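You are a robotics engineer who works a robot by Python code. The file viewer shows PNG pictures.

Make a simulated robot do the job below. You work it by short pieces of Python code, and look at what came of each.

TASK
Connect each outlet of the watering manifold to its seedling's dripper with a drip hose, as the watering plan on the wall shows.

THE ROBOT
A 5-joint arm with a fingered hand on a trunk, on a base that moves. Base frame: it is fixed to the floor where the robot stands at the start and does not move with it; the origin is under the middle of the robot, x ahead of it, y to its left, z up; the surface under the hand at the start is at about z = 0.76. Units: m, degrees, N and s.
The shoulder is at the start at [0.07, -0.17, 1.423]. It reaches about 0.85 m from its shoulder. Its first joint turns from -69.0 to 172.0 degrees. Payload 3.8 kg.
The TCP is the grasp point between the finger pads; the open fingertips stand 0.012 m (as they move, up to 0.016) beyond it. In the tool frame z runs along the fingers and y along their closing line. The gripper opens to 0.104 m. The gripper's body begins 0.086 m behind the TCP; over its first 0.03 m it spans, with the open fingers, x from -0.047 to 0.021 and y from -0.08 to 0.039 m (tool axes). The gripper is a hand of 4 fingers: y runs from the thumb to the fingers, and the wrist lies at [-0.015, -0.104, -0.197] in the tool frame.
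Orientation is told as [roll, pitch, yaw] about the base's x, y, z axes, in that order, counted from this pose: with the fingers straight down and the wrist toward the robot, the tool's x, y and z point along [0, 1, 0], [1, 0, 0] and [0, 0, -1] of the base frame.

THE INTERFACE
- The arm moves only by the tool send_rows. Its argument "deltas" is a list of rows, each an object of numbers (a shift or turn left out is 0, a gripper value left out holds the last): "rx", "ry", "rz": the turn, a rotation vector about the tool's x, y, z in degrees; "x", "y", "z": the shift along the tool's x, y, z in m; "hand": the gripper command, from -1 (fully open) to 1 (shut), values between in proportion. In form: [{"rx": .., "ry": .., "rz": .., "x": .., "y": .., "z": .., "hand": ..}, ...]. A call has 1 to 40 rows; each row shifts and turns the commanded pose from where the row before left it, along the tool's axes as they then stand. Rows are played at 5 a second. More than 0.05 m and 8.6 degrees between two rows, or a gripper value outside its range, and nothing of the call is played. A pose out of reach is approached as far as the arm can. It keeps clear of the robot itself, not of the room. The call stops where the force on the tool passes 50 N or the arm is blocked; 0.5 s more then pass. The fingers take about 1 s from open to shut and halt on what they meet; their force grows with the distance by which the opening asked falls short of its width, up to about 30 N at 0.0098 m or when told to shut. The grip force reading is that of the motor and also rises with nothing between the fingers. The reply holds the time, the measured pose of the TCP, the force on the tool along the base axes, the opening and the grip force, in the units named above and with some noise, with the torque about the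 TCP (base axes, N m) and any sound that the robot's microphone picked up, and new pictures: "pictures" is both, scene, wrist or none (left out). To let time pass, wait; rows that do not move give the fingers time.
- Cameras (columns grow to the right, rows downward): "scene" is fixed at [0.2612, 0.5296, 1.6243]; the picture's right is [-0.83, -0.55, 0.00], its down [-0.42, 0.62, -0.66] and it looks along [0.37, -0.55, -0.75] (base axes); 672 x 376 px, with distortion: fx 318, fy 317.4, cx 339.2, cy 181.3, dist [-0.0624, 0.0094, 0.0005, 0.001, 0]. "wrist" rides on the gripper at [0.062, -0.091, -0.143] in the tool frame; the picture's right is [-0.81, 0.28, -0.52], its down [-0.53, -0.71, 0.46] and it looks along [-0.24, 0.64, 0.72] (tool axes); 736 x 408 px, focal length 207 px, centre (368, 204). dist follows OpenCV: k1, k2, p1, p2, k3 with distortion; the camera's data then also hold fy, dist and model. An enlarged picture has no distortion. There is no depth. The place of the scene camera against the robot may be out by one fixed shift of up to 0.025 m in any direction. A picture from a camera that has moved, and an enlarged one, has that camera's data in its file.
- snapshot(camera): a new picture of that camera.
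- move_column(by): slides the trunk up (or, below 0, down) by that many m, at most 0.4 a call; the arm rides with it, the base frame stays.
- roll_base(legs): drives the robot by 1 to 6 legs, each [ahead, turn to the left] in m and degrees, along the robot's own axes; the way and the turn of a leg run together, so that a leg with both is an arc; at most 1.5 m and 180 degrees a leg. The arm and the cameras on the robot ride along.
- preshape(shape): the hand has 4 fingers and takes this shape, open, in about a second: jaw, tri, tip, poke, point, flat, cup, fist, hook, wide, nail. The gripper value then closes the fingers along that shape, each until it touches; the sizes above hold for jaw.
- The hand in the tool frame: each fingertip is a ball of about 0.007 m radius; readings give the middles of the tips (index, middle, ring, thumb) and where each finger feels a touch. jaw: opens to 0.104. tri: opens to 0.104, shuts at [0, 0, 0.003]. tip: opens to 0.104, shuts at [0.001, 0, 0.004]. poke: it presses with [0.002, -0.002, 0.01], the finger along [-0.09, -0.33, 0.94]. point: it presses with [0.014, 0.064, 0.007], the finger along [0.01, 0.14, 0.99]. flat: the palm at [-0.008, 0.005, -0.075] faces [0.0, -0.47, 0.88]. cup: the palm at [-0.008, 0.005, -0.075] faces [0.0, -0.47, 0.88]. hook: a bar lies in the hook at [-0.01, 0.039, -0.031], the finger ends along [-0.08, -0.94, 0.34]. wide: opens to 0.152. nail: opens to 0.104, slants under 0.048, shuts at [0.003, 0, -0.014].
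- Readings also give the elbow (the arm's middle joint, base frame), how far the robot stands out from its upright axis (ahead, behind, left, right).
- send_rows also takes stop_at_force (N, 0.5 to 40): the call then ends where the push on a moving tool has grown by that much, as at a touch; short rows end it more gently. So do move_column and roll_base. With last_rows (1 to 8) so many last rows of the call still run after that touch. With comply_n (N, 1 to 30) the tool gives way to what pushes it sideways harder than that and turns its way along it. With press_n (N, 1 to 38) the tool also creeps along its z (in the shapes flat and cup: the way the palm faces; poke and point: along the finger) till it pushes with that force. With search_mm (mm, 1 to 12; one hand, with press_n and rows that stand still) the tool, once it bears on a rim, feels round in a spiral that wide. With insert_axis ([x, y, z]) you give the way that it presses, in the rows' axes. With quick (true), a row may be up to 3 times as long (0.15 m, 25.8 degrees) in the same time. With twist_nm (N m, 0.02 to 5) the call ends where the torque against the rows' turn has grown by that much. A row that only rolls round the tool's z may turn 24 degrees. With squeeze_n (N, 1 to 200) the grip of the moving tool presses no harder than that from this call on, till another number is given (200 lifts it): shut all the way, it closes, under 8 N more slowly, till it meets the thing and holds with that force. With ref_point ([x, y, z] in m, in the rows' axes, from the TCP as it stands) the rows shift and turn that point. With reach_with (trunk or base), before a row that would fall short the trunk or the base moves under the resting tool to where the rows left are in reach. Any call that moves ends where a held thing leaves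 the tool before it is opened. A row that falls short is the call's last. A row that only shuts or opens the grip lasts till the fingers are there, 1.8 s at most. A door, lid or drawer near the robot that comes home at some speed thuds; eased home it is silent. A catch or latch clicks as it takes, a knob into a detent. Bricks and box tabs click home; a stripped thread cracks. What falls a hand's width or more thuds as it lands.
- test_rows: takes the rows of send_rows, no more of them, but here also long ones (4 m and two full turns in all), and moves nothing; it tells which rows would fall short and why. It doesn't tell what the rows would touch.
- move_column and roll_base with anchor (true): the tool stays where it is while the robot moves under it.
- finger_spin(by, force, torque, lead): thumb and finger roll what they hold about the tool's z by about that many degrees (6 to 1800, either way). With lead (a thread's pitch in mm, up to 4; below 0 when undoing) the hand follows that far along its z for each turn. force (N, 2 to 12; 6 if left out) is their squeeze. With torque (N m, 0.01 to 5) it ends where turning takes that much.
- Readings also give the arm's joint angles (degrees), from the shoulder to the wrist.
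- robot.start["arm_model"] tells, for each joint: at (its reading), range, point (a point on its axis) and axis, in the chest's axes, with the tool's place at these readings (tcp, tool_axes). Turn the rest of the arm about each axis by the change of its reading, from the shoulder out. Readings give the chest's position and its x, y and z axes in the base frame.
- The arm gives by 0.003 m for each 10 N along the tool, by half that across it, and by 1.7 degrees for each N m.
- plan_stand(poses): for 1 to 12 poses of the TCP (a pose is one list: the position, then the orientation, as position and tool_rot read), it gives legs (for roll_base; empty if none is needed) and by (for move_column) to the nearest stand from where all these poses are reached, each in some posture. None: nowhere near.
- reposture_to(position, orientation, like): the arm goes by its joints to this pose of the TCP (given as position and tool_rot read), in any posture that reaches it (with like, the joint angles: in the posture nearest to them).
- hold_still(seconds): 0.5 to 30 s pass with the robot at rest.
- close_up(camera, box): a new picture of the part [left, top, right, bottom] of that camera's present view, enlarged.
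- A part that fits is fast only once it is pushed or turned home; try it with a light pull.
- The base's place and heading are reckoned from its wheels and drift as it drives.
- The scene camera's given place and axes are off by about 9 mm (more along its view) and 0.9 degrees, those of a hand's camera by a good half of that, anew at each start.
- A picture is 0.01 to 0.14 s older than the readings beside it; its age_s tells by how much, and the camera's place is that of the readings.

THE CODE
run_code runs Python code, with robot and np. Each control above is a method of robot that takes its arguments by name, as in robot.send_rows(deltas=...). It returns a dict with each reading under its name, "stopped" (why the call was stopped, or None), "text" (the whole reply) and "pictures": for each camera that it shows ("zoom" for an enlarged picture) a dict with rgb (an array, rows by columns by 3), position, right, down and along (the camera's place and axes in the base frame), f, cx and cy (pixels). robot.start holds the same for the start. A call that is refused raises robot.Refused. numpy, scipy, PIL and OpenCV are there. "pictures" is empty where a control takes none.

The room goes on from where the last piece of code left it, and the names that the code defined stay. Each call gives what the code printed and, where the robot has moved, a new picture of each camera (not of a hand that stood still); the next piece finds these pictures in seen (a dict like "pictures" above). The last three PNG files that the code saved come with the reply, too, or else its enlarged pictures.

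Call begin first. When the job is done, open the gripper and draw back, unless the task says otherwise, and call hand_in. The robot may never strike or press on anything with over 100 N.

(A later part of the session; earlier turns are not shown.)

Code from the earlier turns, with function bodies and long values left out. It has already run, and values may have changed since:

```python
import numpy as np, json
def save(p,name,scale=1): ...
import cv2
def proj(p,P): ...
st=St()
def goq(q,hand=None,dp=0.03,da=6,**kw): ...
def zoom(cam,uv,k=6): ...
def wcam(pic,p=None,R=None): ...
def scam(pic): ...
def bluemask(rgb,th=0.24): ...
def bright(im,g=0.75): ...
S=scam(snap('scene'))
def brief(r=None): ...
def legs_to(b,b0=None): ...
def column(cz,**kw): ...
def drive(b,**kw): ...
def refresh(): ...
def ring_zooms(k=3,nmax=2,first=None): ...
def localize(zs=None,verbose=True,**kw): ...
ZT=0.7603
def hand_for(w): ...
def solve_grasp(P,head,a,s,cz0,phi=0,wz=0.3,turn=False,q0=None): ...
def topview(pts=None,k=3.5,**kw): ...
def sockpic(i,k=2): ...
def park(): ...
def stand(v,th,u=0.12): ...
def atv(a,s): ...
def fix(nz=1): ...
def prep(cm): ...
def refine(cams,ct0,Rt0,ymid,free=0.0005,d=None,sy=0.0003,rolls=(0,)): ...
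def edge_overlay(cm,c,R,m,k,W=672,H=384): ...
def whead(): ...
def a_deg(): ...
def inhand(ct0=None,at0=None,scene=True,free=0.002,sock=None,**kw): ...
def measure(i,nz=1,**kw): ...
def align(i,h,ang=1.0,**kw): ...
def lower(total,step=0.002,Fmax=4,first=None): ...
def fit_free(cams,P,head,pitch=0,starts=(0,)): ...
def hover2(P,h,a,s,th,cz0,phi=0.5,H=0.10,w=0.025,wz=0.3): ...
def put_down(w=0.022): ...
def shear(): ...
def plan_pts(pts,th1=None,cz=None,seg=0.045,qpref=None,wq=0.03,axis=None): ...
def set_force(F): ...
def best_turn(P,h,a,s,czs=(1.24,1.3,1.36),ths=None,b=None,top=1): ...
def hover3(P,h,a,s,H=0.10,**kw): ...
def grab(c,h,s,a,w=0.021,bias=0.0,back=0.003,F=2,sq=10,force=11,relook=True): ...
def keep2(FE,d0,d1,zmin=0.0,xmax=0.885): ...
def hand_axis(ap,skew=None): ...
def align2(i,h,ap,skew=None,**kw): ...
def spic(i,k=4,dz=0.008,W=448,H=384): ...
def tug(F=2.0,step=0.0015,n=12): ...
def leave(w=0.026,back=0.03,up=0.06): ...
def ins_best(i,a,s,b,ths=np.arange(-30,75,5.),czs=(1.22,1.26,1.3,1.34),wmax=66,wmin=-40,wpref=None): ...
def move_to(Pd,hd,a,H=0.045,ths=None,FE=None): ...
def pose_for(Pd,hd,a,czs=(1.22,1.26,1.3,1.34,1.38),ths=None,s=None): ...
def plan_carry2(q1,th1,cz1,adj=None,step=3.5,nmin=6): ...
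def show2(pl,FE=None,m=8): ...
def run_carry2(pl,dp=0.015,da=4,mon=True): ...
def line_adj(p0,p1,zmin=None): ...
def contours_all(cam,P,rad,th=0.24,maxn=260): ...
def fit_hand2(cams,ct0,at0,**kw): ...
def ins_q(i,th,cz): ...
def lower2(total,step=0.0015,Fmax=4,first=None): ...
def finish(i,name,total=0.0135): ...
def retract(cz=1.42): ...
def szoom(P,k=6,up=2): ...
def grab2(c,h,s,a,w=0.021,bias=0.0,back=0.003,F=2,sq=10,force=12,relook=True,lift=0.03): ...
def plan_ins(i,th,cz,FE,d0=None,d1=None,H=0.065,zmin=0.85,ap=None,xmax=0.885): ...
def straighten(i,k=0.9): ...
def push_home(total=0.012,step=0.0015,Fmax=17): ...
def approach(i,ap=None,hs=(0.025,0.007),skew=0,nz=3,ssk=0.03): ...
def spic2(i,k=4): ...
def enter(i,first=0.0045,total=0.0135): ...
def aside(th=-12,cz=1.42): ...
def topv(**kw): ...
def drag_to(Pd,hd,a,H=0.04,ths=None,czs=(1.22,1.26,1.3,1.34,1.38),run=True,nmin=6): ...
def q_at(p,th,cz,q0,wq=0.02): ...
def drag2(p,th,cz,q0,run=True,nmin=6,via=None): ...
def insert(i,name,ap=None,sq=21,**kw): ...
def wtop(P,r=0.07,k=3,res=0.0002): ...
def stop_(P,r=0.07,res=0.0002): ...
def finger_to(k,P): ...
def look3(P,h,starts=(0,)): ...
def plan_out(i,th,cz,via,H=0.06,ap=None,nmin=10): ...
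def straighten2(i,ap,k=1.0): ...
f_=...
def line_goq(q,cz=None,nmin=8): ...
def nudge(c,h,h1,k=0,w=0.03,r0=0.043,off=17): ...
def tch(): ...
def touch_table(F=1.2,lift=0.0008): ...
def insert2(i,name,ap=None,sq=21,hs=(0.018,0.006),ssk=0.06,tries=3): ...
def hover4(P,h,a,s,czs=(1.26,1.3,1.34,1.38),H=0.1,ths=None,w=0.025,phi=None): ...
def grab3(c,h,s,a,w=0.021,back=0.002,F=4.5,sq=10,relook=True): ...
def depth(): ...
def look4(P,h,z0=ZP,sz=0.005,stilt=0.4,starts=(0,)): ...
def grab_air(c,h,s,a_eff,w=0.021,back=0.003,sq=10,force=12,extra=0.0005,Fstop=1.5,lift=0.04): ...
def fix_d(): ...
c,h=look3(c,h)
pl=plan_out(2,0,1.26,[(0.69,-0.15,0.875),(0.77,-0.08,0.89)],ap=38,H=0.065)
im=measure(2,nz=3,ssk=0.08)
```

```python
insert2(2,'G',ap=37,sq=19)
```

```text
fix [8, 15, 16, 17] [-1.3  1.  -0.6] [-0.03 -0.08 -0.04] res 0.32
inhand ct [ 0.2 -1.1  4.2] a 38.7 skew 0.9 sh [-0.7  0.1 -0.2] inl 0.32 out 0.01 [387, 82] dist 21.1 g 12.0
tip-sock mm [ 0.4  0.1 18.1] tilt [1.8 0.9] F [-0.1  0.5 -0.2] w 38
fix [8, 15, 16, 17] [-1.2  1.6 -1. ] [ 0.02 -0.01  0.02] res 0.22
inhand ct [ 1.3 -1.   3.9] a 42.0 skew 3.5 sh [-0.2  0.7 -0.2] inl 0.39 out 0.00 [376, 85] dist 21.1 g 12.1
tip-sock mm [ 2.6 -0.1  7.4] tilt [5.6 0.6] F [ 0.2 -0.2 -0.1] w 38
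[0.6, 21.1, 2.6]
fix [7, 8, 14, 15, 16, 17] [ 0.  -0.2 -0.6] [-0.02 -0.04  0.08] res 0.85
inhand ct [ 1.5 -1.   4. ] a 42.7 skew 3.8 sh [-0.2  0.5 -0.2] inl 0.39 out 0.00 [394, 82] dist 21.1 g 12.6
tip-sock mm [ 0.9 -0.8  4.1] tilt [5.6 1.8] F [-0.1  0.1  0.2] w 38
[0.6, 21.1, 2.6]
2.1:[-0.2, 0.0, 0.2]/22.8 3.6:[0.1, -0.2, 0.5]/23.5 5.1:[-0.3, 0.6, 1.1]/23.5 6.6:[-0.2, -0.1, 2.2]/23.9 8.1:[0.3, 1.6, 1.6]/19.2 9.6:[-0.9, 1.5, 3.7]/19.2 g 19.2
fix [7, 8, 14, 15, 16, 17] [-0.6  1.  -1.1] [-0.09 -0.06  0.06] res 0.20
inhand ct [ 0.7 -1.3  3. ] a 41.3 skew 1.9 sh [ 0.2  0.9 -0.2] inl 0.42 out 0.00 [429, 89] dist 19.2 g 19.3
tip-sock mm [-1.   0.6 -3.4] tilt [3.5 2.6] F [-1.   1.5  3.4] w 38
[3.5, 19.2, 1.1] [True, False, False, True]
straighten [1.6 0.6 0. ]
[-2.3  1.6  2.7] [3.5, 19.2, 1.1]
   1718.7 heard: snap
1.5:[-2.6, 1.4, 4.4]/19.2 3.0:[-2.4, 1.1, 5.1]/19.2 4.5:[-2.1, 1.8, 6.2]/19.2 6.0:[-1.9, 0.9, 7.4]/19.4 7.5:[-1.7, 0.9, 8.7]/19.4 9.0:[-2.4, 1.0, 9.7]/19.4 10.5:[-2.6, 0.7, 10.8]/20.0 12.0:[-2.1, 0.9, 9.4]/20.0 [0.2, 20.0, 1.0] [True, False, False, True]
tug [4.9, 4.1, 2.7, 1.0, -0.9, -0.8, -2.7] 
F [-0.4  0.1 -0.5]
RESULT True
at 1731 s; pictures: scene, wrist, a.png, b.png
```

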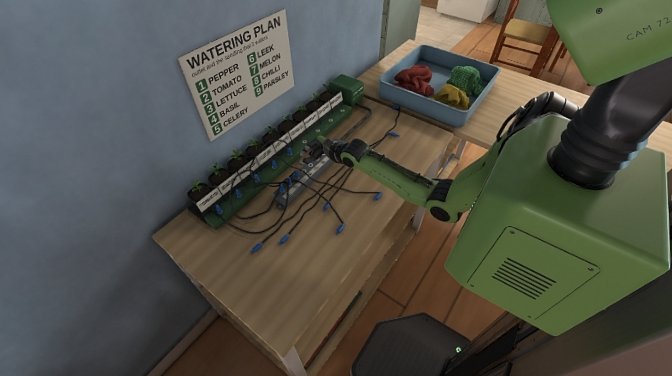

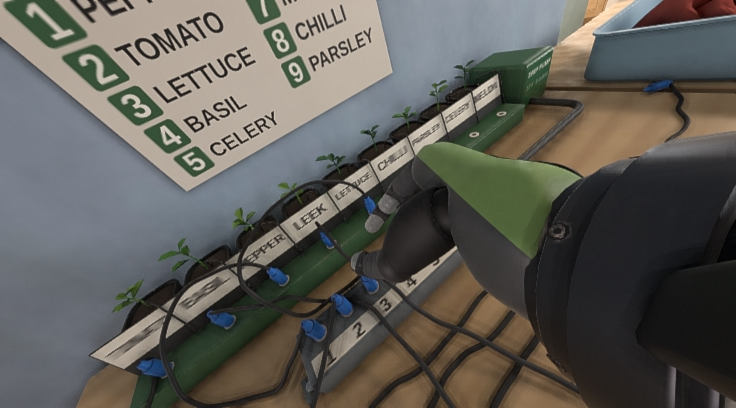

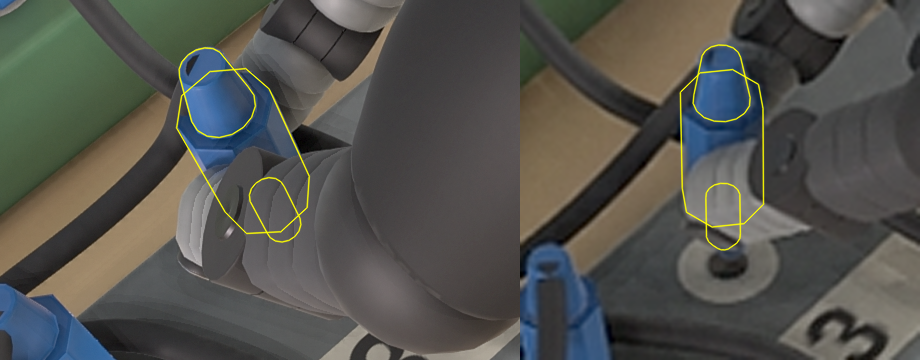

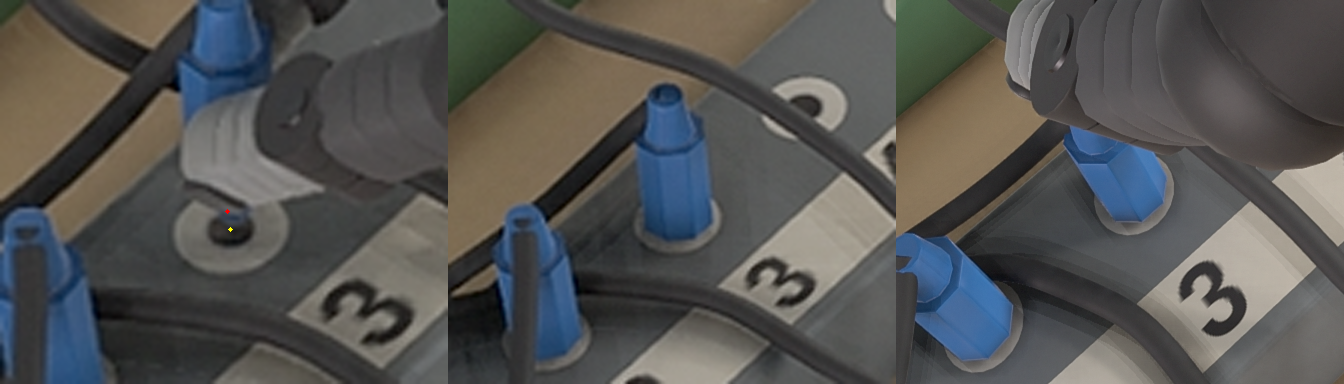

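```python
aside(cz=1.45);save(topview(),'b.png')
for v in (0.21,0.14,0.07,0.0):
    b=stand(v,0);print(v,[f_(best_turn(np.array([0.6,0.085]),p,37,-1,b=b,czs=(1.3,1.34,1.38))) for p in (25,38)],ins_best(3,36,-1,b,ths=np.arange(-30,50,5.),czs=(1.22,1.26,1.3),wpref=35))
```

```text
0.21 ['8.6 th58 cz1.38 [-50, 42, 72, 31, -17]', '7.3 th85 cz1.38 [-50, 31, 30, 72, -26]'] (0.01, np.float64(-5.0), 1.26, 34, array([ 21.,   4.,  69., -28.,  71.]))
0.14 ['2.8 th64 cz1.38 [-49, 41, 76, 26, -18]', '27.7 th64 cz1.38 [-49, 41, 76, 26, -18]'] (0.15, np.float64(0.0), 1.26, 40, array([ 18.,   3.,  74., -30.,  70.]))
0.07 ['2.8 th70 cz1.38 [-48, 40, 78, 22, -17]', '6.2 th73 cz1.38 [-50, 41, 75, 27, -18]'] (0.6, np.float64(5.0), 1.3, 46, array([ 18.,   2.,  66., -22.,  69.]))
0.0 ['2.0 th73 cz1.38 [-43, 39, 82, 12, -15]', '2.9 th79 cz1.38 [-47, 41, 76, 24, -16]'] (1.35, np.float64(10.0), 1.26, 52, array([ 17.,   2.,  76., -31.,  68.]))
at 1739 s; pictures: scene, wrist, b.png
```

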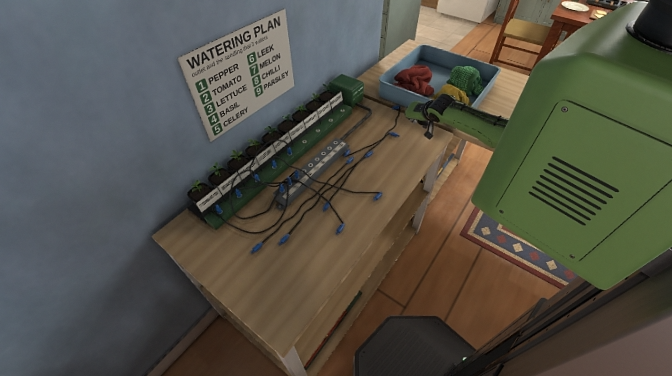

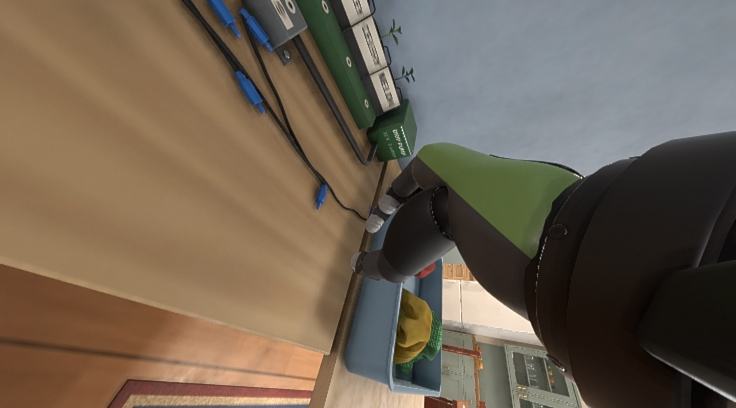

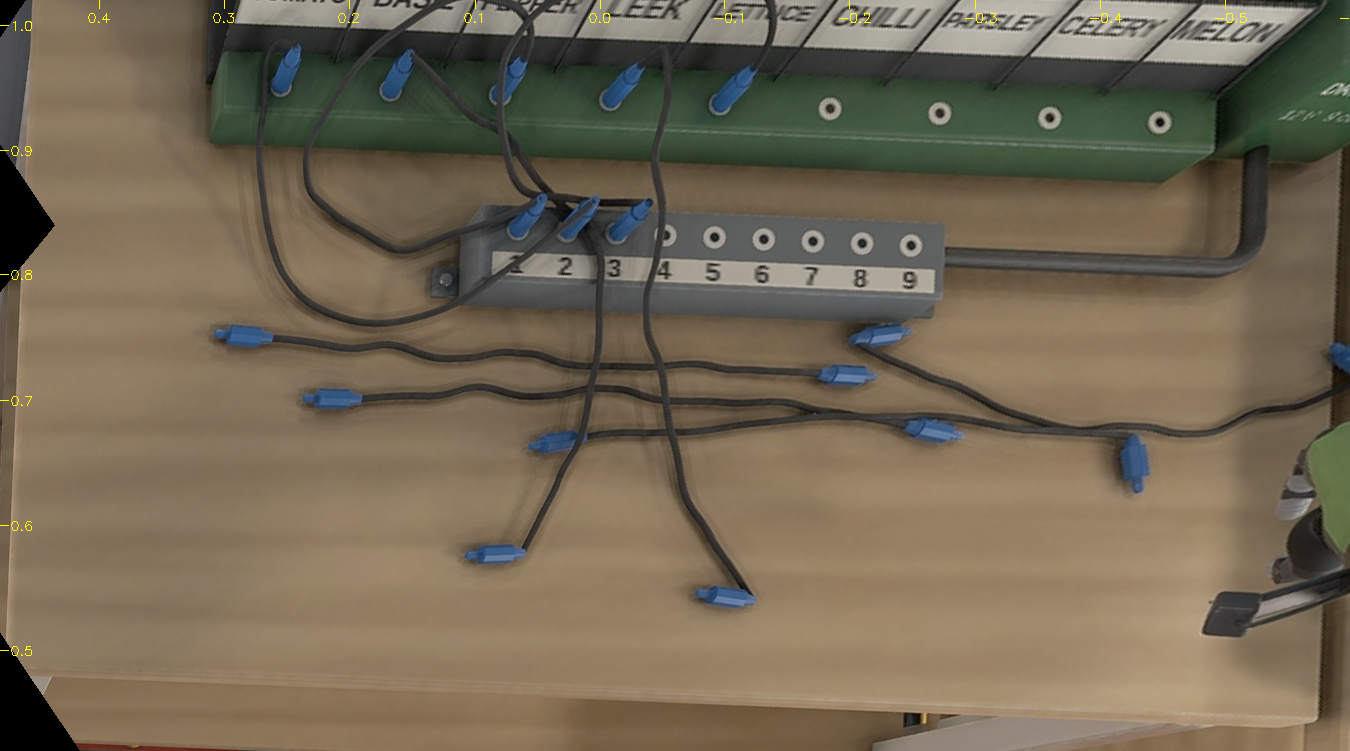

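```python
park()
b=stand(0.0,70);print(legs_to(b));drive(b);brief()
hover4(np.array([0.592,0.077]),37,37,-1,czs=(1.34,1.38),H=0.1);localize(ring_zooms(k=2.5,nmax=3))
c,h=look3(np.array([0.577,0.083]),92);save(st.pz,'a.png');brief()
```

```text
[[0.0, 99.8320717424707], [-0.2100267124391984, 0.0], [0.0, -17.871564283491637]]
t 1749.4 p [0.5224 0.4242 1.0524] q [ -9.6  17.9 111.4 -34.9  14.9] F [-0.4 -0.2 -0.3] w 0.0246 g 0.1 base [ 0.13   0.    73.337] cz 1.468 stop None
1.7 th79 cz1.38 [-50, 40, 78, 25, -19]
[-49.  40.  78.  24. -18.] 1.383 {'pos': 0.0, 'phi': 0.5, 'skew': -0.3, 'a': 36.5, 'turn': -0.0}
localize: too few rings 0
plug [0.5749 0.0864 0.767 ] head 91.5 pitch -1.7 inl 0.71
t 1764.1 p [0.5905 0.0765 0.8719] q [-49.8  40.3  78.3  23.4 -17.7] F [ 0.4 -0.4  0.2] w 0.0241 g 0.0 base [ 0.131 -0.    79.035] cz 1.481 stop None
at 1764 s; pictures: scene, wrist, a.png
```

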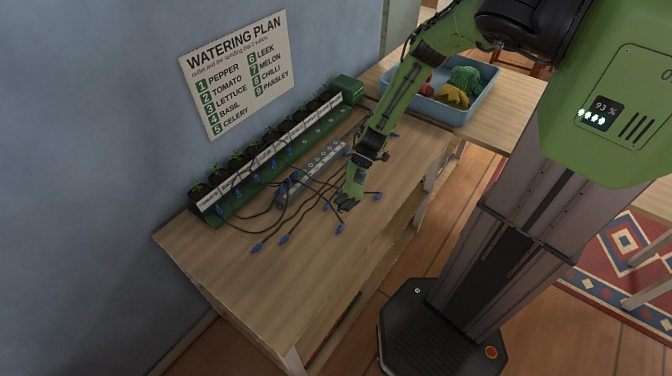

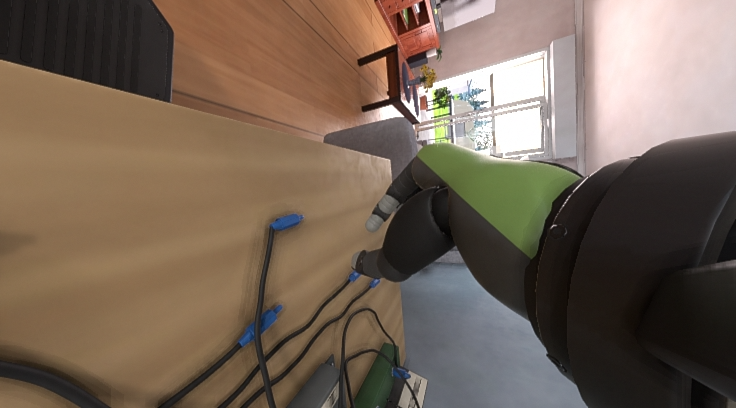

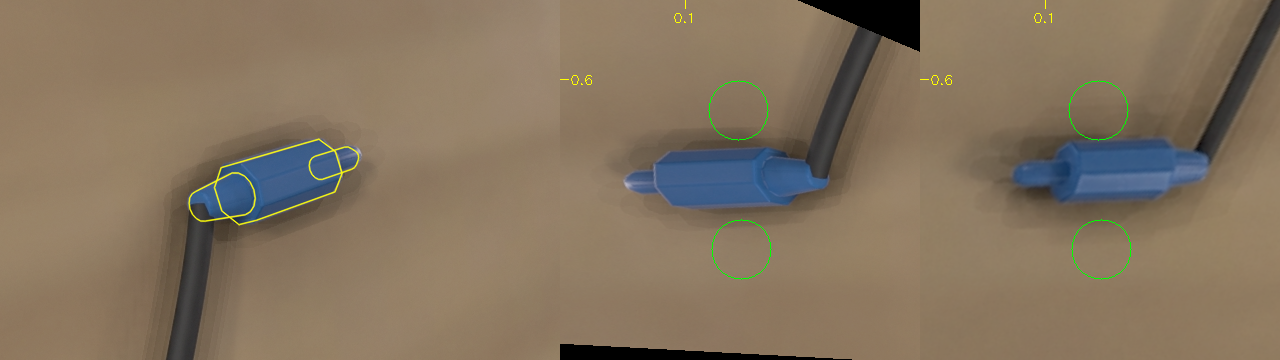

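```python
Pn=nudge(c,h,39,k=3)
q,cz,e=solve_grasp(np.r_[Pn[:2],ZT+0.009],39,37,-1,1.38,phi=0.5,q0=st.q);goq(q,hand=hand_for(0.025));refresh()
c,h=look3(Pn,39,starts=(0,12,-12));save(st.pz,'a.png')
```

```text
touch h 8.0 [ 0.6 -1.   3.2] [True, False, False, True]
[-0.6  0.3  0.6]
plug [0.5919 0.0731 0.7668] head 36.6 pitch -0.5 inl 0.43
at 1777 s; pictures: scene, wrist, a.png
```

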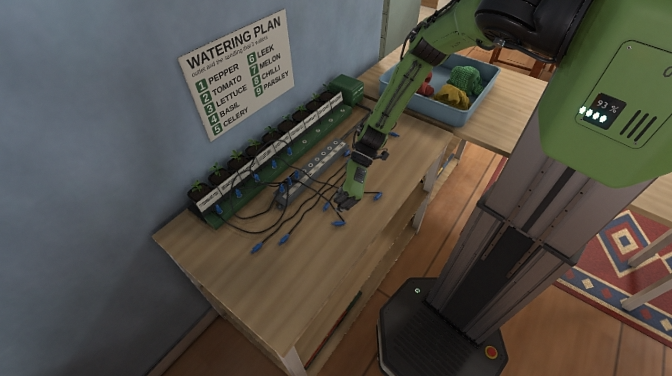

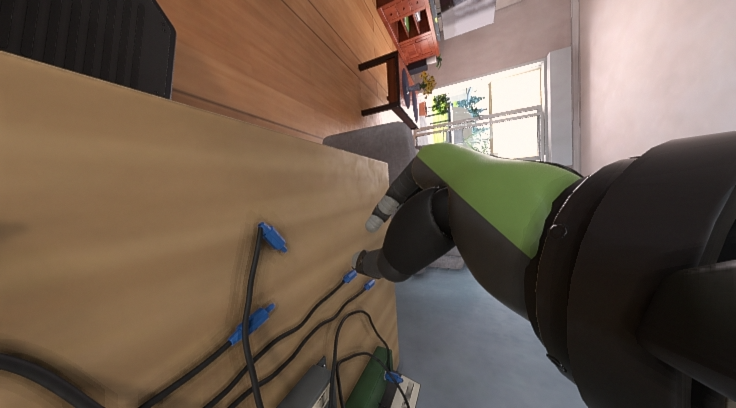

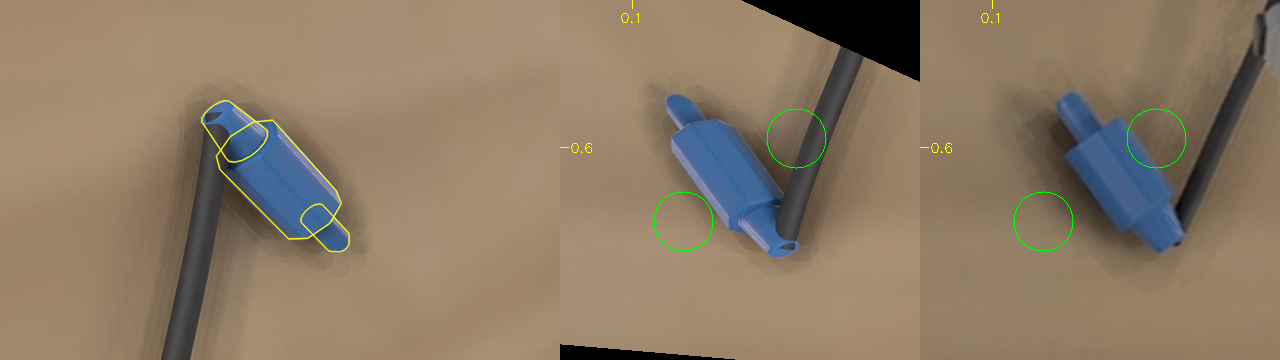

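```python
im=grab2(c,h,-1,37,w=0.019,back=0.0015,lift=0.04);save(im,'b.png');brief();print(np.round(depth(),1))
print(ins_best(3,36,-1,st.base,ths=np.arange(-30,60,3.),wpref=45),ins_best(3,36,-1,st.base,ths=np.arange(25,60,3.),wmax=70))
```

```text
relook [-0.3  0.5 -0.2] -0.7 inl 0.58
down [-0.4  0.2  7.4] [ 0.5 -1.   3. ] [True, False, False, True]
closed 10.3 [1.1, 22.0, 1.6] [-1.   0.4  5.9]
force 12.3 shear [2.8, 22.4, 1.2]
inhand ct [4.4 0.8 4.2] a 36.6 skew 3.3 sh [0. 0. 0.] inl 0.44 out 0.00 [481] dist 22.4 g 11.8
t 1790.7 p [0.5898 0.0726 0.8258] q [-50.9  40.9  78.3  25.2 -19. ] F [-0.2 -0.2 -0.2] w 0.0078 g 11.8 base [ 0.131  0.001 79.035] cz 1.429 stop None
[-2.3  2.2]
(0.22, np.float64(12.0), 1.3, 52, array([ 14.,   4.,  71., -23.,  71.])) (0.05, np.float64(25.0), 1.3, 55, array([  5.,  20.,  79., -23.,  89.]))
at 1791 s; pictures: scene, wrist, b.png
```

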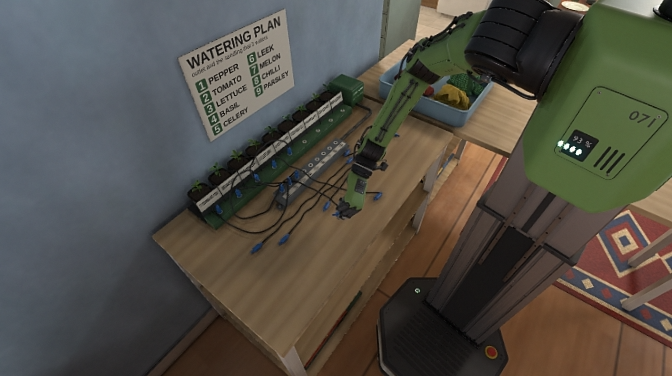

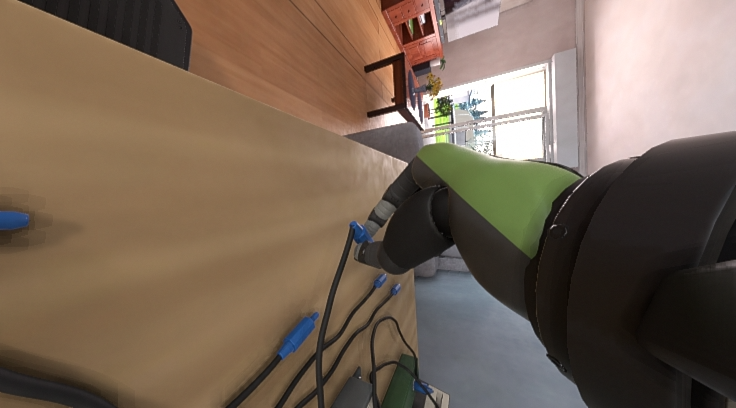

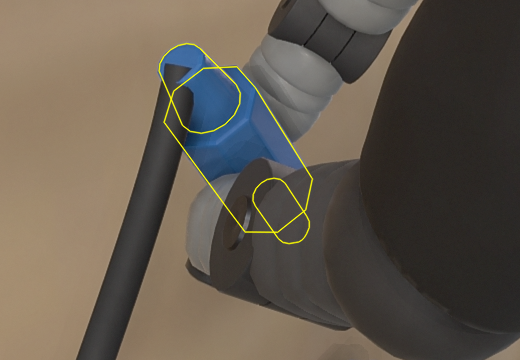

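```python
pl=plan_out(3,25,1.30,[(0.63,0.0,0.855),(0.70,-0.06,0.87),(0.78,-0.06,0.885)],ap=36,H=0.06)
run_carry2(pl);refresh();brief();print(shear());localize(ring_zooms(k=2.5,nmax=3));column(st.cp[2]-0.025)
im=measure(3,nz=3,ssk=0.08);save(im,'a.png');save(np.hstack([spic2(3,1.5),sockpic(3,1)]),'b.png')
```

```text
[  4.  20.  78. -23.  89.] 55
path [[0.59, 0.07, 0.82], [0.61, 0.04, 0.84], [0.62, 0.03, 0.84], [0.63, -0.0, 0.85], [0.65, -0.02, 0.86], [0.68, -0.04, 0.86], [0.71, -0.06, 0.87], [0.73, -0.06, 0.87], [0.76, -0.06, 0.88], [0.78, -0.06, 0.88], [0.81, -0.03, 0.88]] low 0.815 maxx 0.817 
[[-51.0, 41.0, 78.0, 25.0, -19.0], [-52.0, 51.0, 84.0, 21.0, 14.0], [-49.0, 57.0, 87.0, 13.0, 45.0], [-39.0, 56.0, 89.0, 1.0, 69.0], [-22.0, 44.0, 88.0, -11.0, 81.0], [-2.0, 26.0, 82.0, -21.0, 87.0]]
t 1835.7 p [ 0.8076 -0.0371  0.8778] q [  4.5  19.7  77.6 -22.4  88.8] F [ 0.1 -0.3 -0.2] w 0.0066 g 11.9 base [ 0.13  -0.    24.979] cz 1.361 stop None
[1.5, 21.8, 0.4]
loc rings [16, 17] d(mm) [-1.5 -1.7 -0.1] deg [ 0.02  0.   -0.03] res 0.19 Twb [ 0.0015  0.0034 -1.152 ]
fix [15, 16, 17] [-0.7 -1.9 -0.1] [ 0.05  0.01 -0.06] res 0.13
inhand ct [3.5 0.3 3.9] a 34.8 skew 2.2 sh [-0.1 -0.1 -0. ] inl 0.43 out 0.00 [493, 132] dist 21.8 g 11.9
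tip-sock mm [-1.1 -5.2 33. ] tilt [ 1.  -2.1] F [-0.1 -0.2  0.1] w 55
at 1837 s; pictures: scene, wrist, a.png, b.png
```

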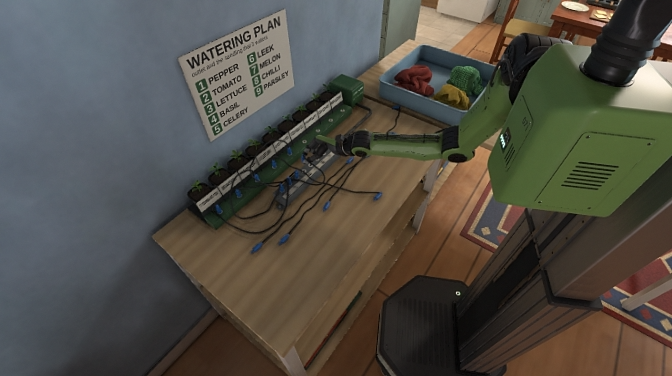

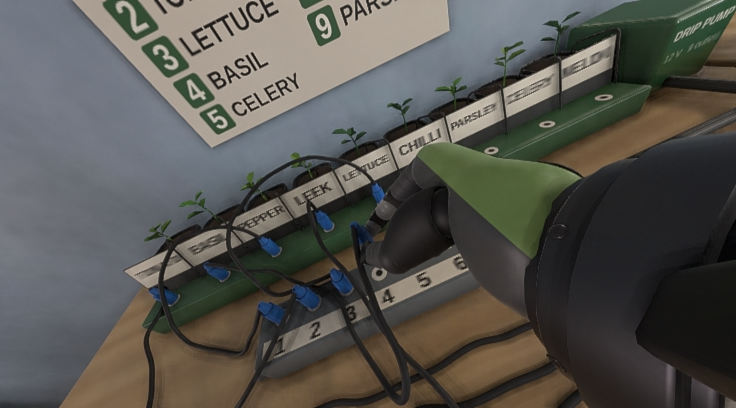

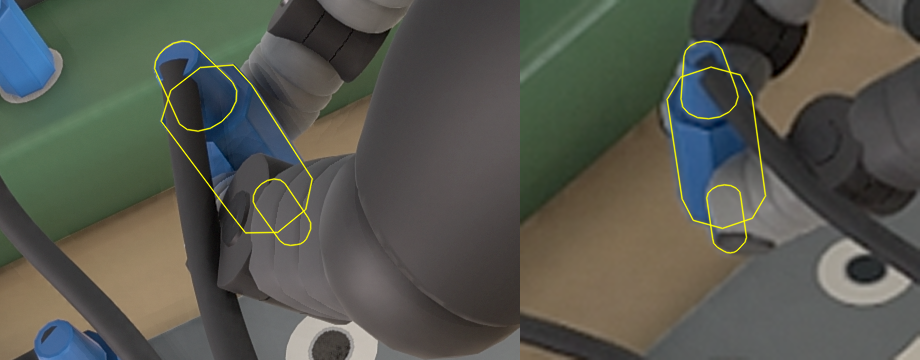

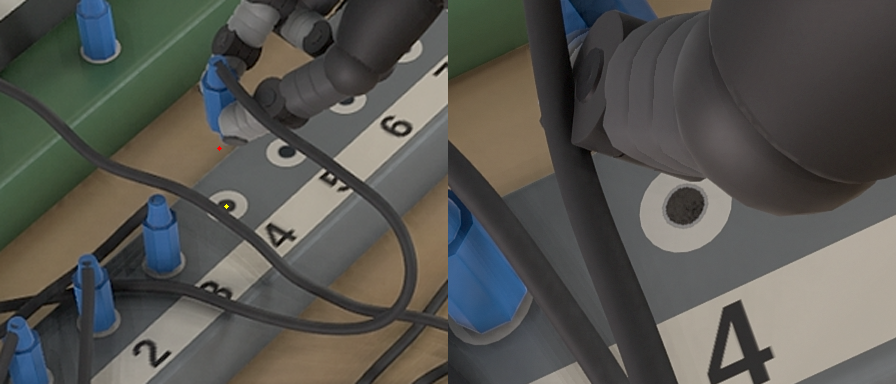

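```python
insert2(3,'F',ap=35,sq=19)
```

```text
fix [15, 16, 17] [ 1.2 -2.   0.5] [-0.08 -0.03 -0.02] res 0.12
inhand ct [3.6 0.4 3.8] a 35.1 skew 2.2 sh [-0.1  0.  -0. ] inl 0.44 out 0.00 [284, 109] dist 21.8 g 12.3
tip-sock mm [ 0.1  0.6 18.1] tilt [ 0.7 -0.4] F [-0.2  0.1  0.3] w 56
fix [15, 16, 17] [ 0.8 -1.4  0.2] [ 0.02 -0.01 -0.06] res 0.14
inhand ct [3.4 0.3 3.6] a 34.5 skew 1.8 sh [-0.4 -0.1 -0.1] inl 0.45 out 0.00 [285, 109] dist 21.8 g 12.0
tip-sock mm [ 0.5 -1.1  6.2] tilt [ 0.2 -0.8] F [ 0.1 -0.1 -0.1] w 55
[1.5, 21.8, 0.4]
4.2:[-0.0, -0.2, -0.2]/22.4 5.7:[-0.3, -0.4, -0.3]/22.4 7.2:[-0.3, -0.2, -0.0]/22.8 8.7:[-0.4, 0.0, 1.4]/23.1 10.2:[0.0, -0.5, 2.2]/22.5 11.7:[-0.4, -0.6, 3.0]/21.5 g 19.3
fix [15, 16, 17] [ 0.7 -1.   0.5] [-0.03 -0.03 -0.09] res 0.11
inhand ct [ 4.  -0.1  3.3] a 35.1 skew 0.9 sh [-0.3  0.4 -0.2] inl 0.46 out 0.00 [308, 110] dist 21.5 g 19.2
tip-sock mm [-1.4  0.3 -3.7] tilt [-0.2  0.3] F [ 0.2 -0.5  2.6] w 56
[1.0, 21.5, 1.3] [True, False, False, True]
straighten [ 0.5 -0.   0. ]
[-0.8 -0.6  3. ] [1.0, 21.5, 1.3]
   1857.8 heard: snap
1.5:[-0.9, -0.0, 3.0]/21.5 3.0:[-0.9, -0.6, 3.8]/21.5 4.5:[-0.4, -0.5, 5.7]/21.5 6.0:[-0.7, -0.7, 6.5]/21.1 7.5:[-0.2, -1.1, 7.2]/21.1 9.0:[-0.8, -1.4, 8.7]/21.1 10.5:[0.0, -1.5, 9.9]/21.1 12.0:[0.2, -0.9, 8.6]/21.3 [0.2, 21.3, 1.3] [True, False, True, True]
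tug [4.8, 3.3, -0.3, -1.6, -3.3] 
F [0.3 0.5 0. ]
RESULT True
at 1868 s; pictures: scene, wrist, a.png, b.png
```

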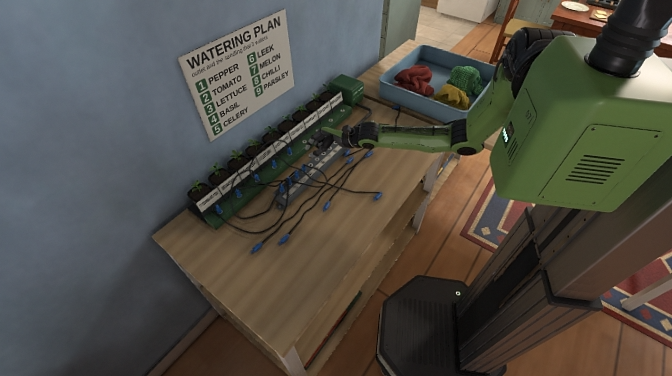

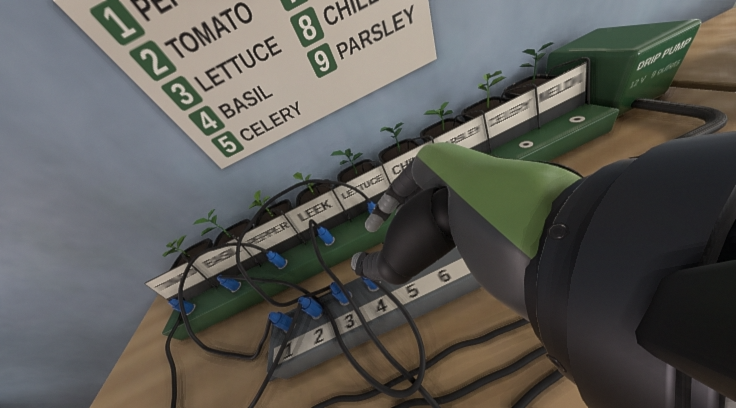

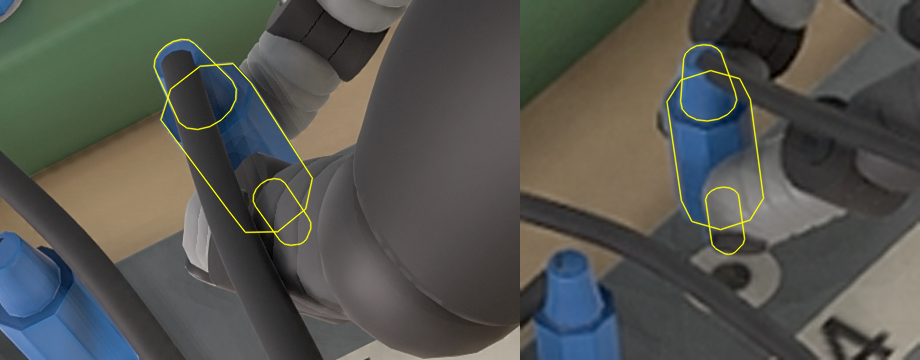

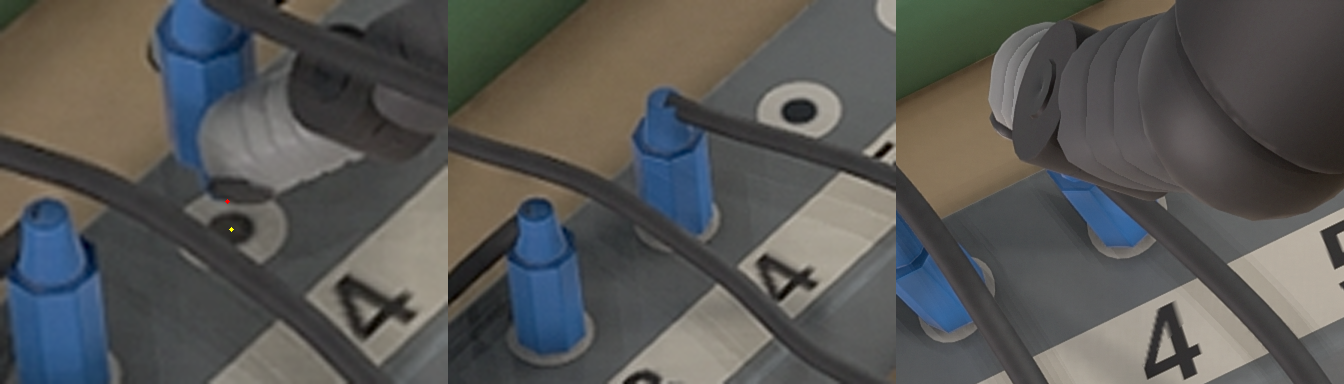

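```python
column(st.cp[2]+0.06);park()
P=np.array([0.72,-0.198]);b=stand(0.21,0)
for a in (34,37,40): print(a,f_(best_turn(P,-92,a,-1,b=b,czs=(1.22,1.26,1.3,1.34))),f_(best_turn(P,-92,a,-1,b=b,czs=(1.22,1.26,1.3,1.34),ths=np.arange(-30,15,3.))))
b=stand(0.21,40);print(legs_to(b));drive(b);brief();localize(ring_zooms(k=2.5,nmax=3))
```

```text
34 1.5 th16 cz1.22 [1, 42, 88, -63, 15] 3.4 th12 cz1.22 [5, 37, 87, -60, 5]
37 2.2 th22 cz1.22 [-8, 50, 89, -64, 27] 12.3 th12 cz1.22 [3, 38, 88, -56, 1]
40 3.0 th49 cz1.30 [-46, 60, 74, -50, 76] 27.6 th12 cz1.22 [1, 39, 89, -52, -2]
[[0.0, 65.07259939124162], [0.20622258411269406, 0.0], [0.0, -50.024421213803606]]
t 1881.2 p [0.6831 0.3645 1.0547] q [-10.1  18.2 112.  -34.9  15.2] F [-0.2  0.2  0.7] w 0.0263 g 0.1 base [ 0.13   0.211 41.506] cz 1.470 stop None
localize: too few rings 0
at 1881 s; pictures: scene, wrist
```

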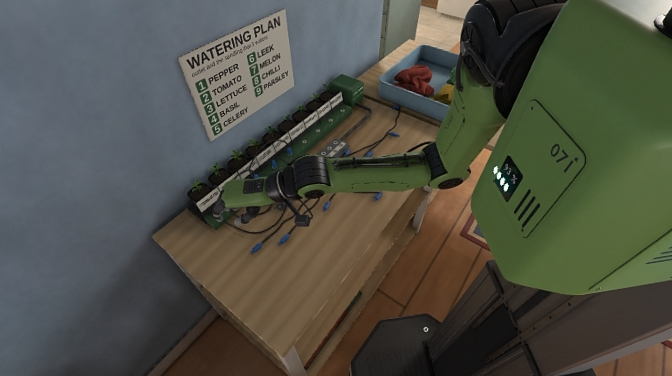

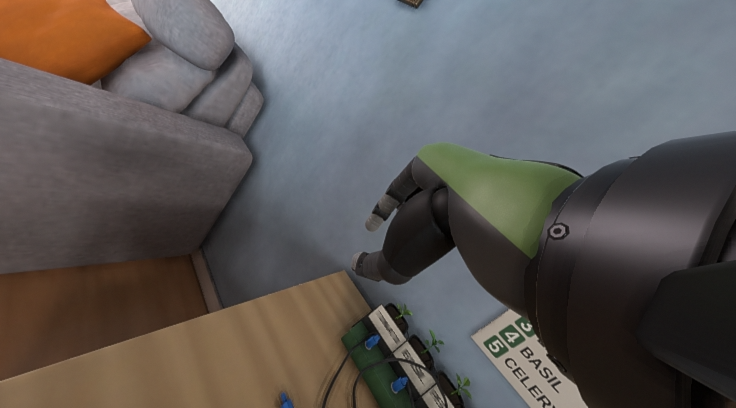

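```python
hover4(P,-92,35,-1,czs=(1.22,1.26),H=0.11);localize(ring_zooms(k=2.5,nmax=3))
c,h=look3(P,-92);save(st.pz,'a.png');brief()
```

```text
1.9 th16 cz1.22 [0, 43, 88, -61, 15]
[  2.  42.  87. -63.  15.] 1.219 {'pos': 0.0, 'phi': 0.5, 'skew': -0.1, 'a': 34.6, 'turn': 0.0}
loc rings [5, 6, 7, 8, 14, 15, 16] d(mm) [-2.5 -7.4 -0.1] deg [-0.   -0.01 -0.38] res 0.10 Twb [ 0.0004  0.0007 -1.5282]
plug [ 0.7201 -0.1961  0.7655] head -93.1 pitch -0.8 inl 0.81
t 1896.7 p [ 0.7189 -0.2052  0.8831] q [  1.8  42.3  86.7 -62.7  14.7] F [ 0.  -0.   0.2] w 0.0252 g 0.0 base [ 0.13   0.208 15.51 ] cz 1.329 stop None
at 1897 s; pictures: scene, wrist, a.png
```

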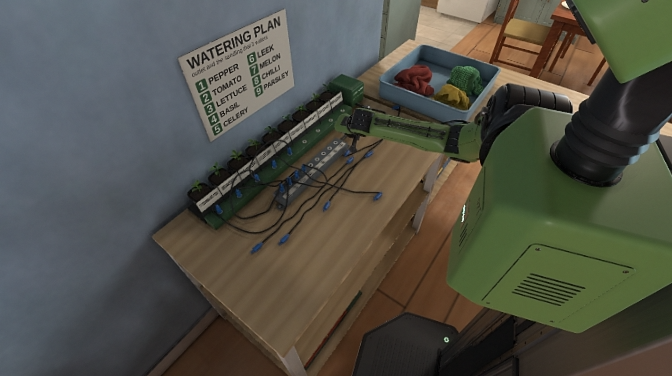

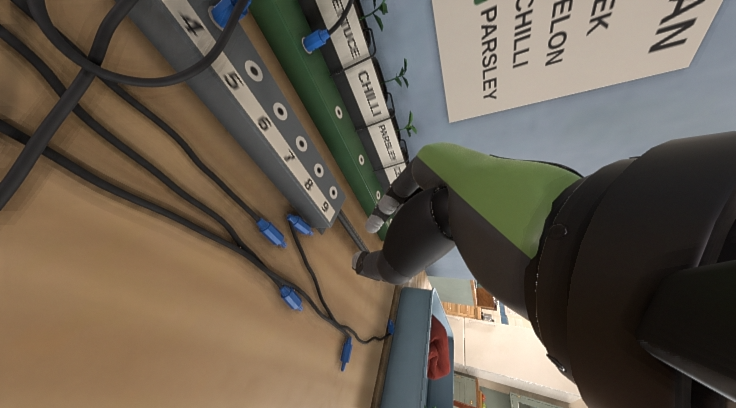

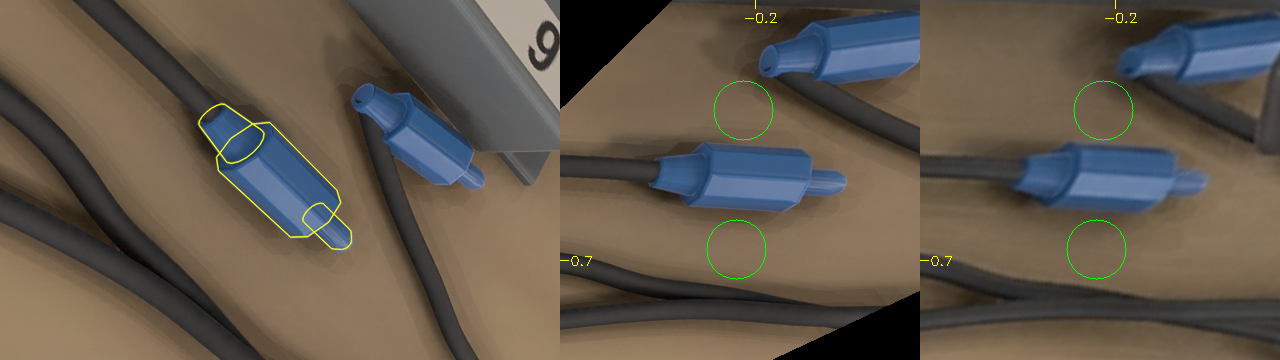

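```python
im=grab2(c,h,-1,35,w=0.019,back=0.003,lift=0.035);save(im,'a.png');print(np.round(depth(),1))
pl=drag2([0.60,-0.55,0.84],-6,1.27,[22,42,36,-15,-8],nmin=10)
save(topview(),'b.png')
```

```text
relook [-0.5  0.6  1.1] -0.4 inl 0.71
down [ 1.1 -1.4  8.3] [-0.5 -0.3  2.3] [True, False, False, False]
closed 9.9 [1.1, 22.2, 1.7] [ 1.  -0.   2.9]
force 12.1 shear [-0.3, 22.5, 1.6]
inhand ct [7.7 0.3 1.3] a 19.6 skew 15.7 sh [0. 0. 0.] inl 0.12 out 0.08 [462] dist 22.5 g 11.8
fit doubtful -> nominal
[3.5 0.5]
[ 30.  42.  34. -15.  -8.] [-0.26 -0.96  0.13]
path [[0.72, -0.19, 0.82], [0.71, -0.23, 0.82], [0.68, -0.3, 0.83], [0.67, -0.33, 0.83], [0.65, -0.41, 0.83], [0.64, -0.44, 0.83], [0.61, -0.51, 0.84], [0.6, -0.55, 0.84]] low 0.810 maxx 0.767 
t 1931.7 p [ 0.6002 -0.5514  0.8406] q [ 30.5  41.9  33.4 -15.1  -8.3] F [ 0.  -0.3 -0.3] w 0.0079 g 12.6 base [ 0.128  0.208 -6.036] cz 1.269 stop None
[-0.1, 22.3, 1.8]
at 1932 s; pictures: scene, wrist, a.png, b.png
```

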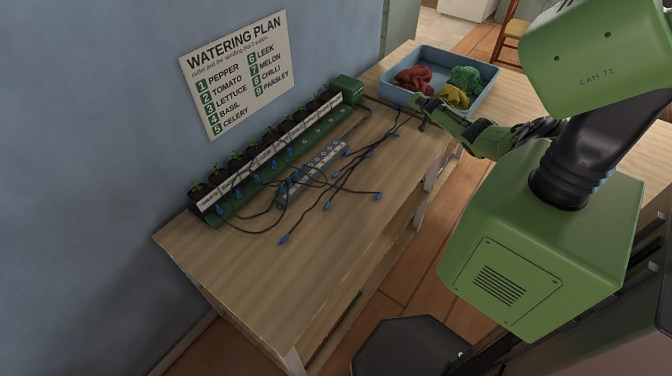

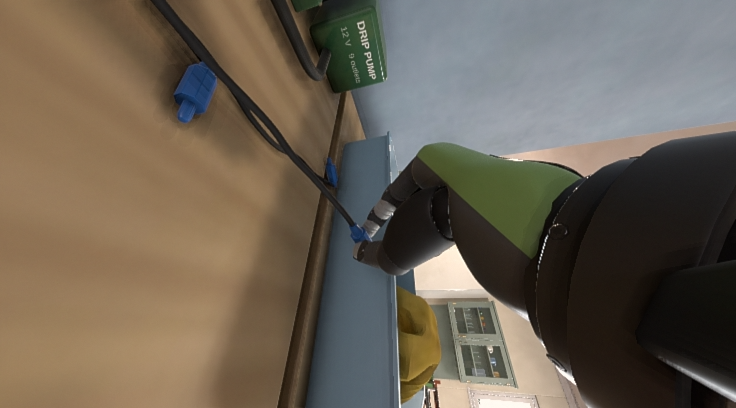

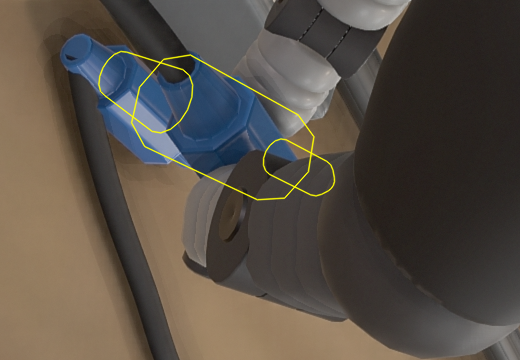

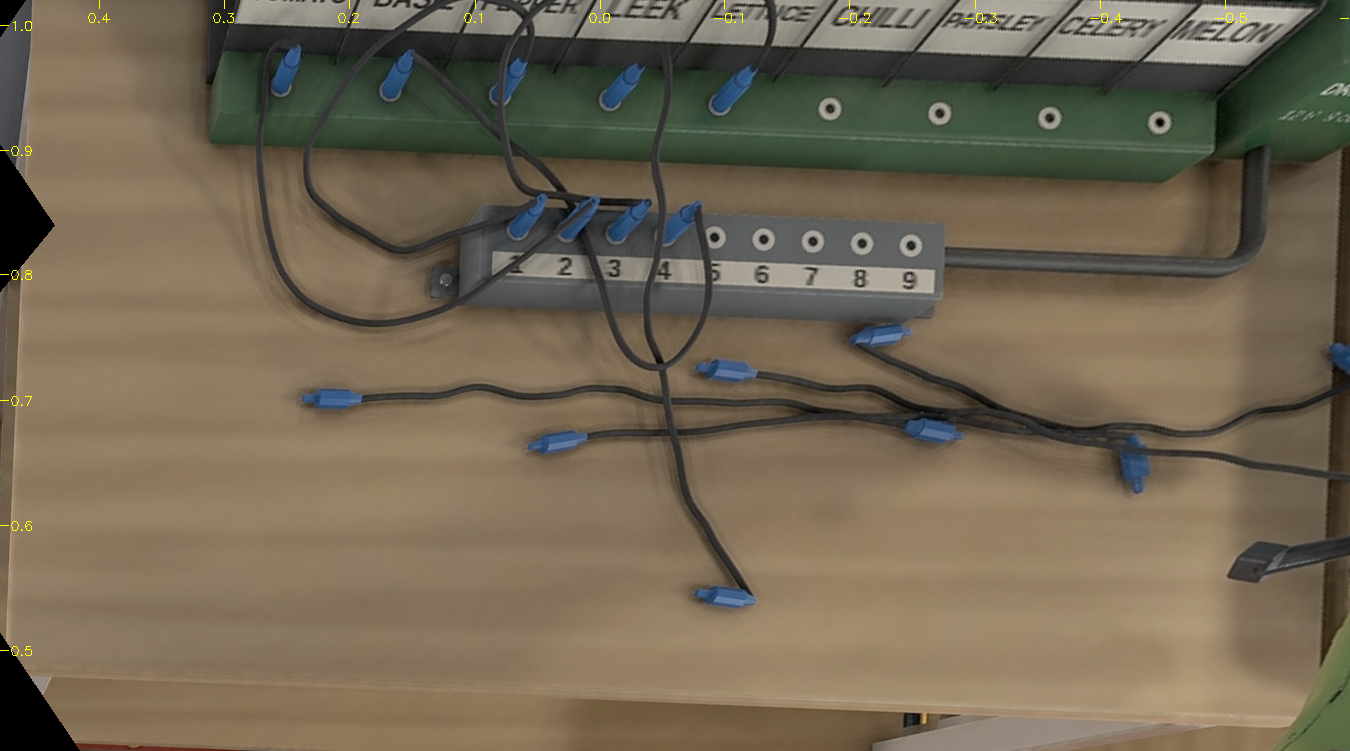

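```python
column(st.cp[2]+0.04);refresh()
im=inhand(np.array([-0.001,0,0.006]),atv(33,-1),scene=False,ssk=0.04);print(np.round(depth(),1))
if st.fit['inl']<0.25: st.ct,st.at=np.array([0,0,0.006]),atv(33,-1)
print(ins_best(14,35,-1,st.base,ths=np.arange(-30,40,3.)))
pl=plan_out(14,4,1.22,[(0.72,-0.5,0.895),(0.83,-0.38,0.90),(0.885,-0.25,0.90)],ap=35,H=0.07)
run_carry2(pl);refresh();brief();print(shear());column(st.cp[2]-0.03)
im=measure(14,nz=3,ssk=0.05);save(im,'a.png')
```

```text
inhand ct [2.4 0.6 7.2] a 33.4 skew -1.9 sh [0. 0. 0.] inl 0.54 out 0.00 [408] dist 22.3 g 11.9
[2.5 3.8]
(0.41, np.float64(12.0), 1.22, 23, array([ 30.,  31.,  49., -23.,  97.]))
[ 38.  22.  42. -20.  86.] 24
path [[0.6, -0.55, 0.88], [0.65, -0.53, 0.89], [0.69, -0.51, 0.89], [0.73, -0.48, 0.9], [0.77, -0.44, 0.9], [0.8, -0.4, 0.9], [0.83, -0.36, 0.9], [0.86, -0.31, 0.9], [0.88, -0.26, 0.9], [0.89, -0.21, 0.9], [0.9, -0.16, 0.89]] low 0.873 maxx 0.911 
[[30.0, 42.0, 33.0, -15.0, -8.0], [49.0, 36.0, 11.0, -1.0, 10.0], [53.0, 30.0, 12.0, -4.0, 40.0], [41.0, 24.0, 37.0, -19.0, 76.0]]
STOPPED stopped in row 3: the held thing left the tool; the commanded pose is now the measured one
Traceback (most recent call last):
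  File "code190", line 6, in <module>
    run_carry2(pl);refresh();brief();print(shear());column(st.cp[2]-0.03)
    ~~~~~~~~~~^^^^
  File "code106", line 23, in run_carry2
    if r['stopped']: raise RuntimeError(r['stopped'])
                     ^^^^^^^^^^^^^^^^^^^^^^^^^^^^^^^^
RuntimeError: stopped in row 3: the held thing left the tool; the commanded pose is now the measured one
at 1950 s; pictures: scene, wrist, 2933_zoom.png
```

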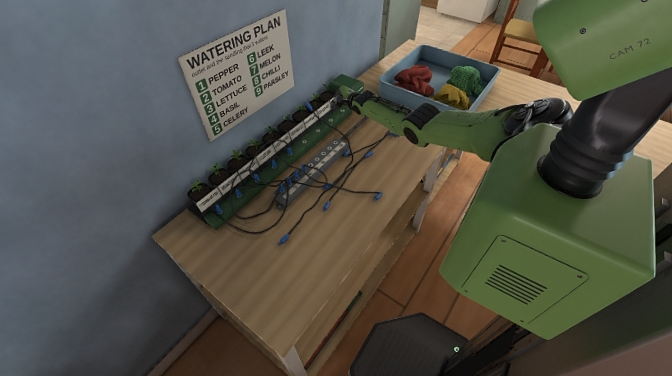

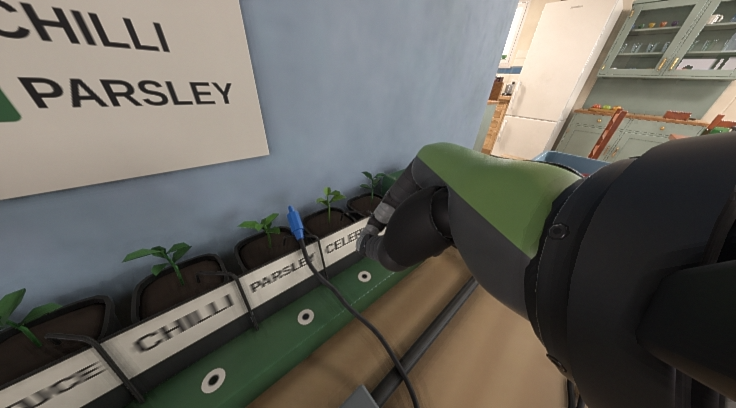

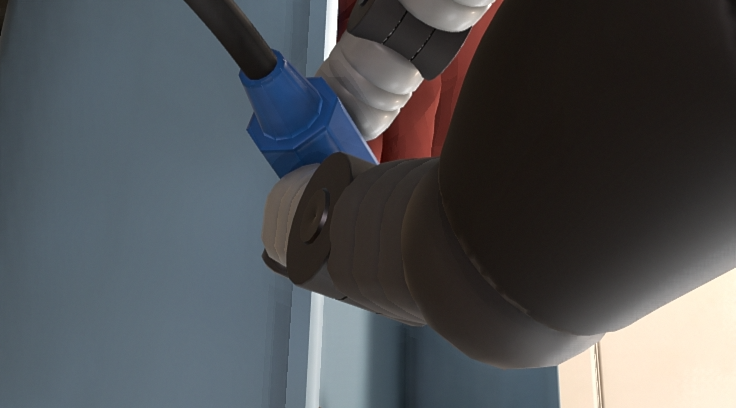

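```python
MISH=['G-L dropped 1.5cm','G-L squeezed out above outlet 3, sprang to table','A-R slipped in carry, hose landed on label plate near PARSLEY']
refresh();brief();fix(2)
zs=scam(zoom('scene',proj(S,np.array([0.93,-0.27,0.84])),5));save(cv2.resize(bright(zs['rgb']),None,fx=1.6,fy=1.6,interpolation=cv2.INTER_CUBIC),'a.png')
zw=wcam(zoom('wrist',(310,250),3));save(bright(zw['rgb']),'b.png')
def blobs_px(cam,minA=25):
    m=bluemask(cam['rgb']);n,lab,stt,cen=cv2.connectedComponentsWithStats(m);return [((cen[i]+.5).round(1),int(stt[i,4])) for i in range(1,n) if stt[i,4]>=minA]
print(blobs_px(zs),blobs_px(zw))
```

```text
t 1950.5 p [ 0.8672 -0.2934  0.9025] q [ 47.2  27.2  25.1 -14.3  58. ] F [-0.3 -0.2 -0.1] w 0.0 g 19.2 base [0.13  0.208 0.988] cz 1.297 stop None
[(array([298.8, 140.4]), 806), (array([202. , 362.1]), 628), (array([487.6, 368.5]), 356), (array([601.9, 372.7]), 230)] [(array([325.5, 124.3]), 3181)]
at 1951 s; pictures: scene, wrist, a.png, b.png
```

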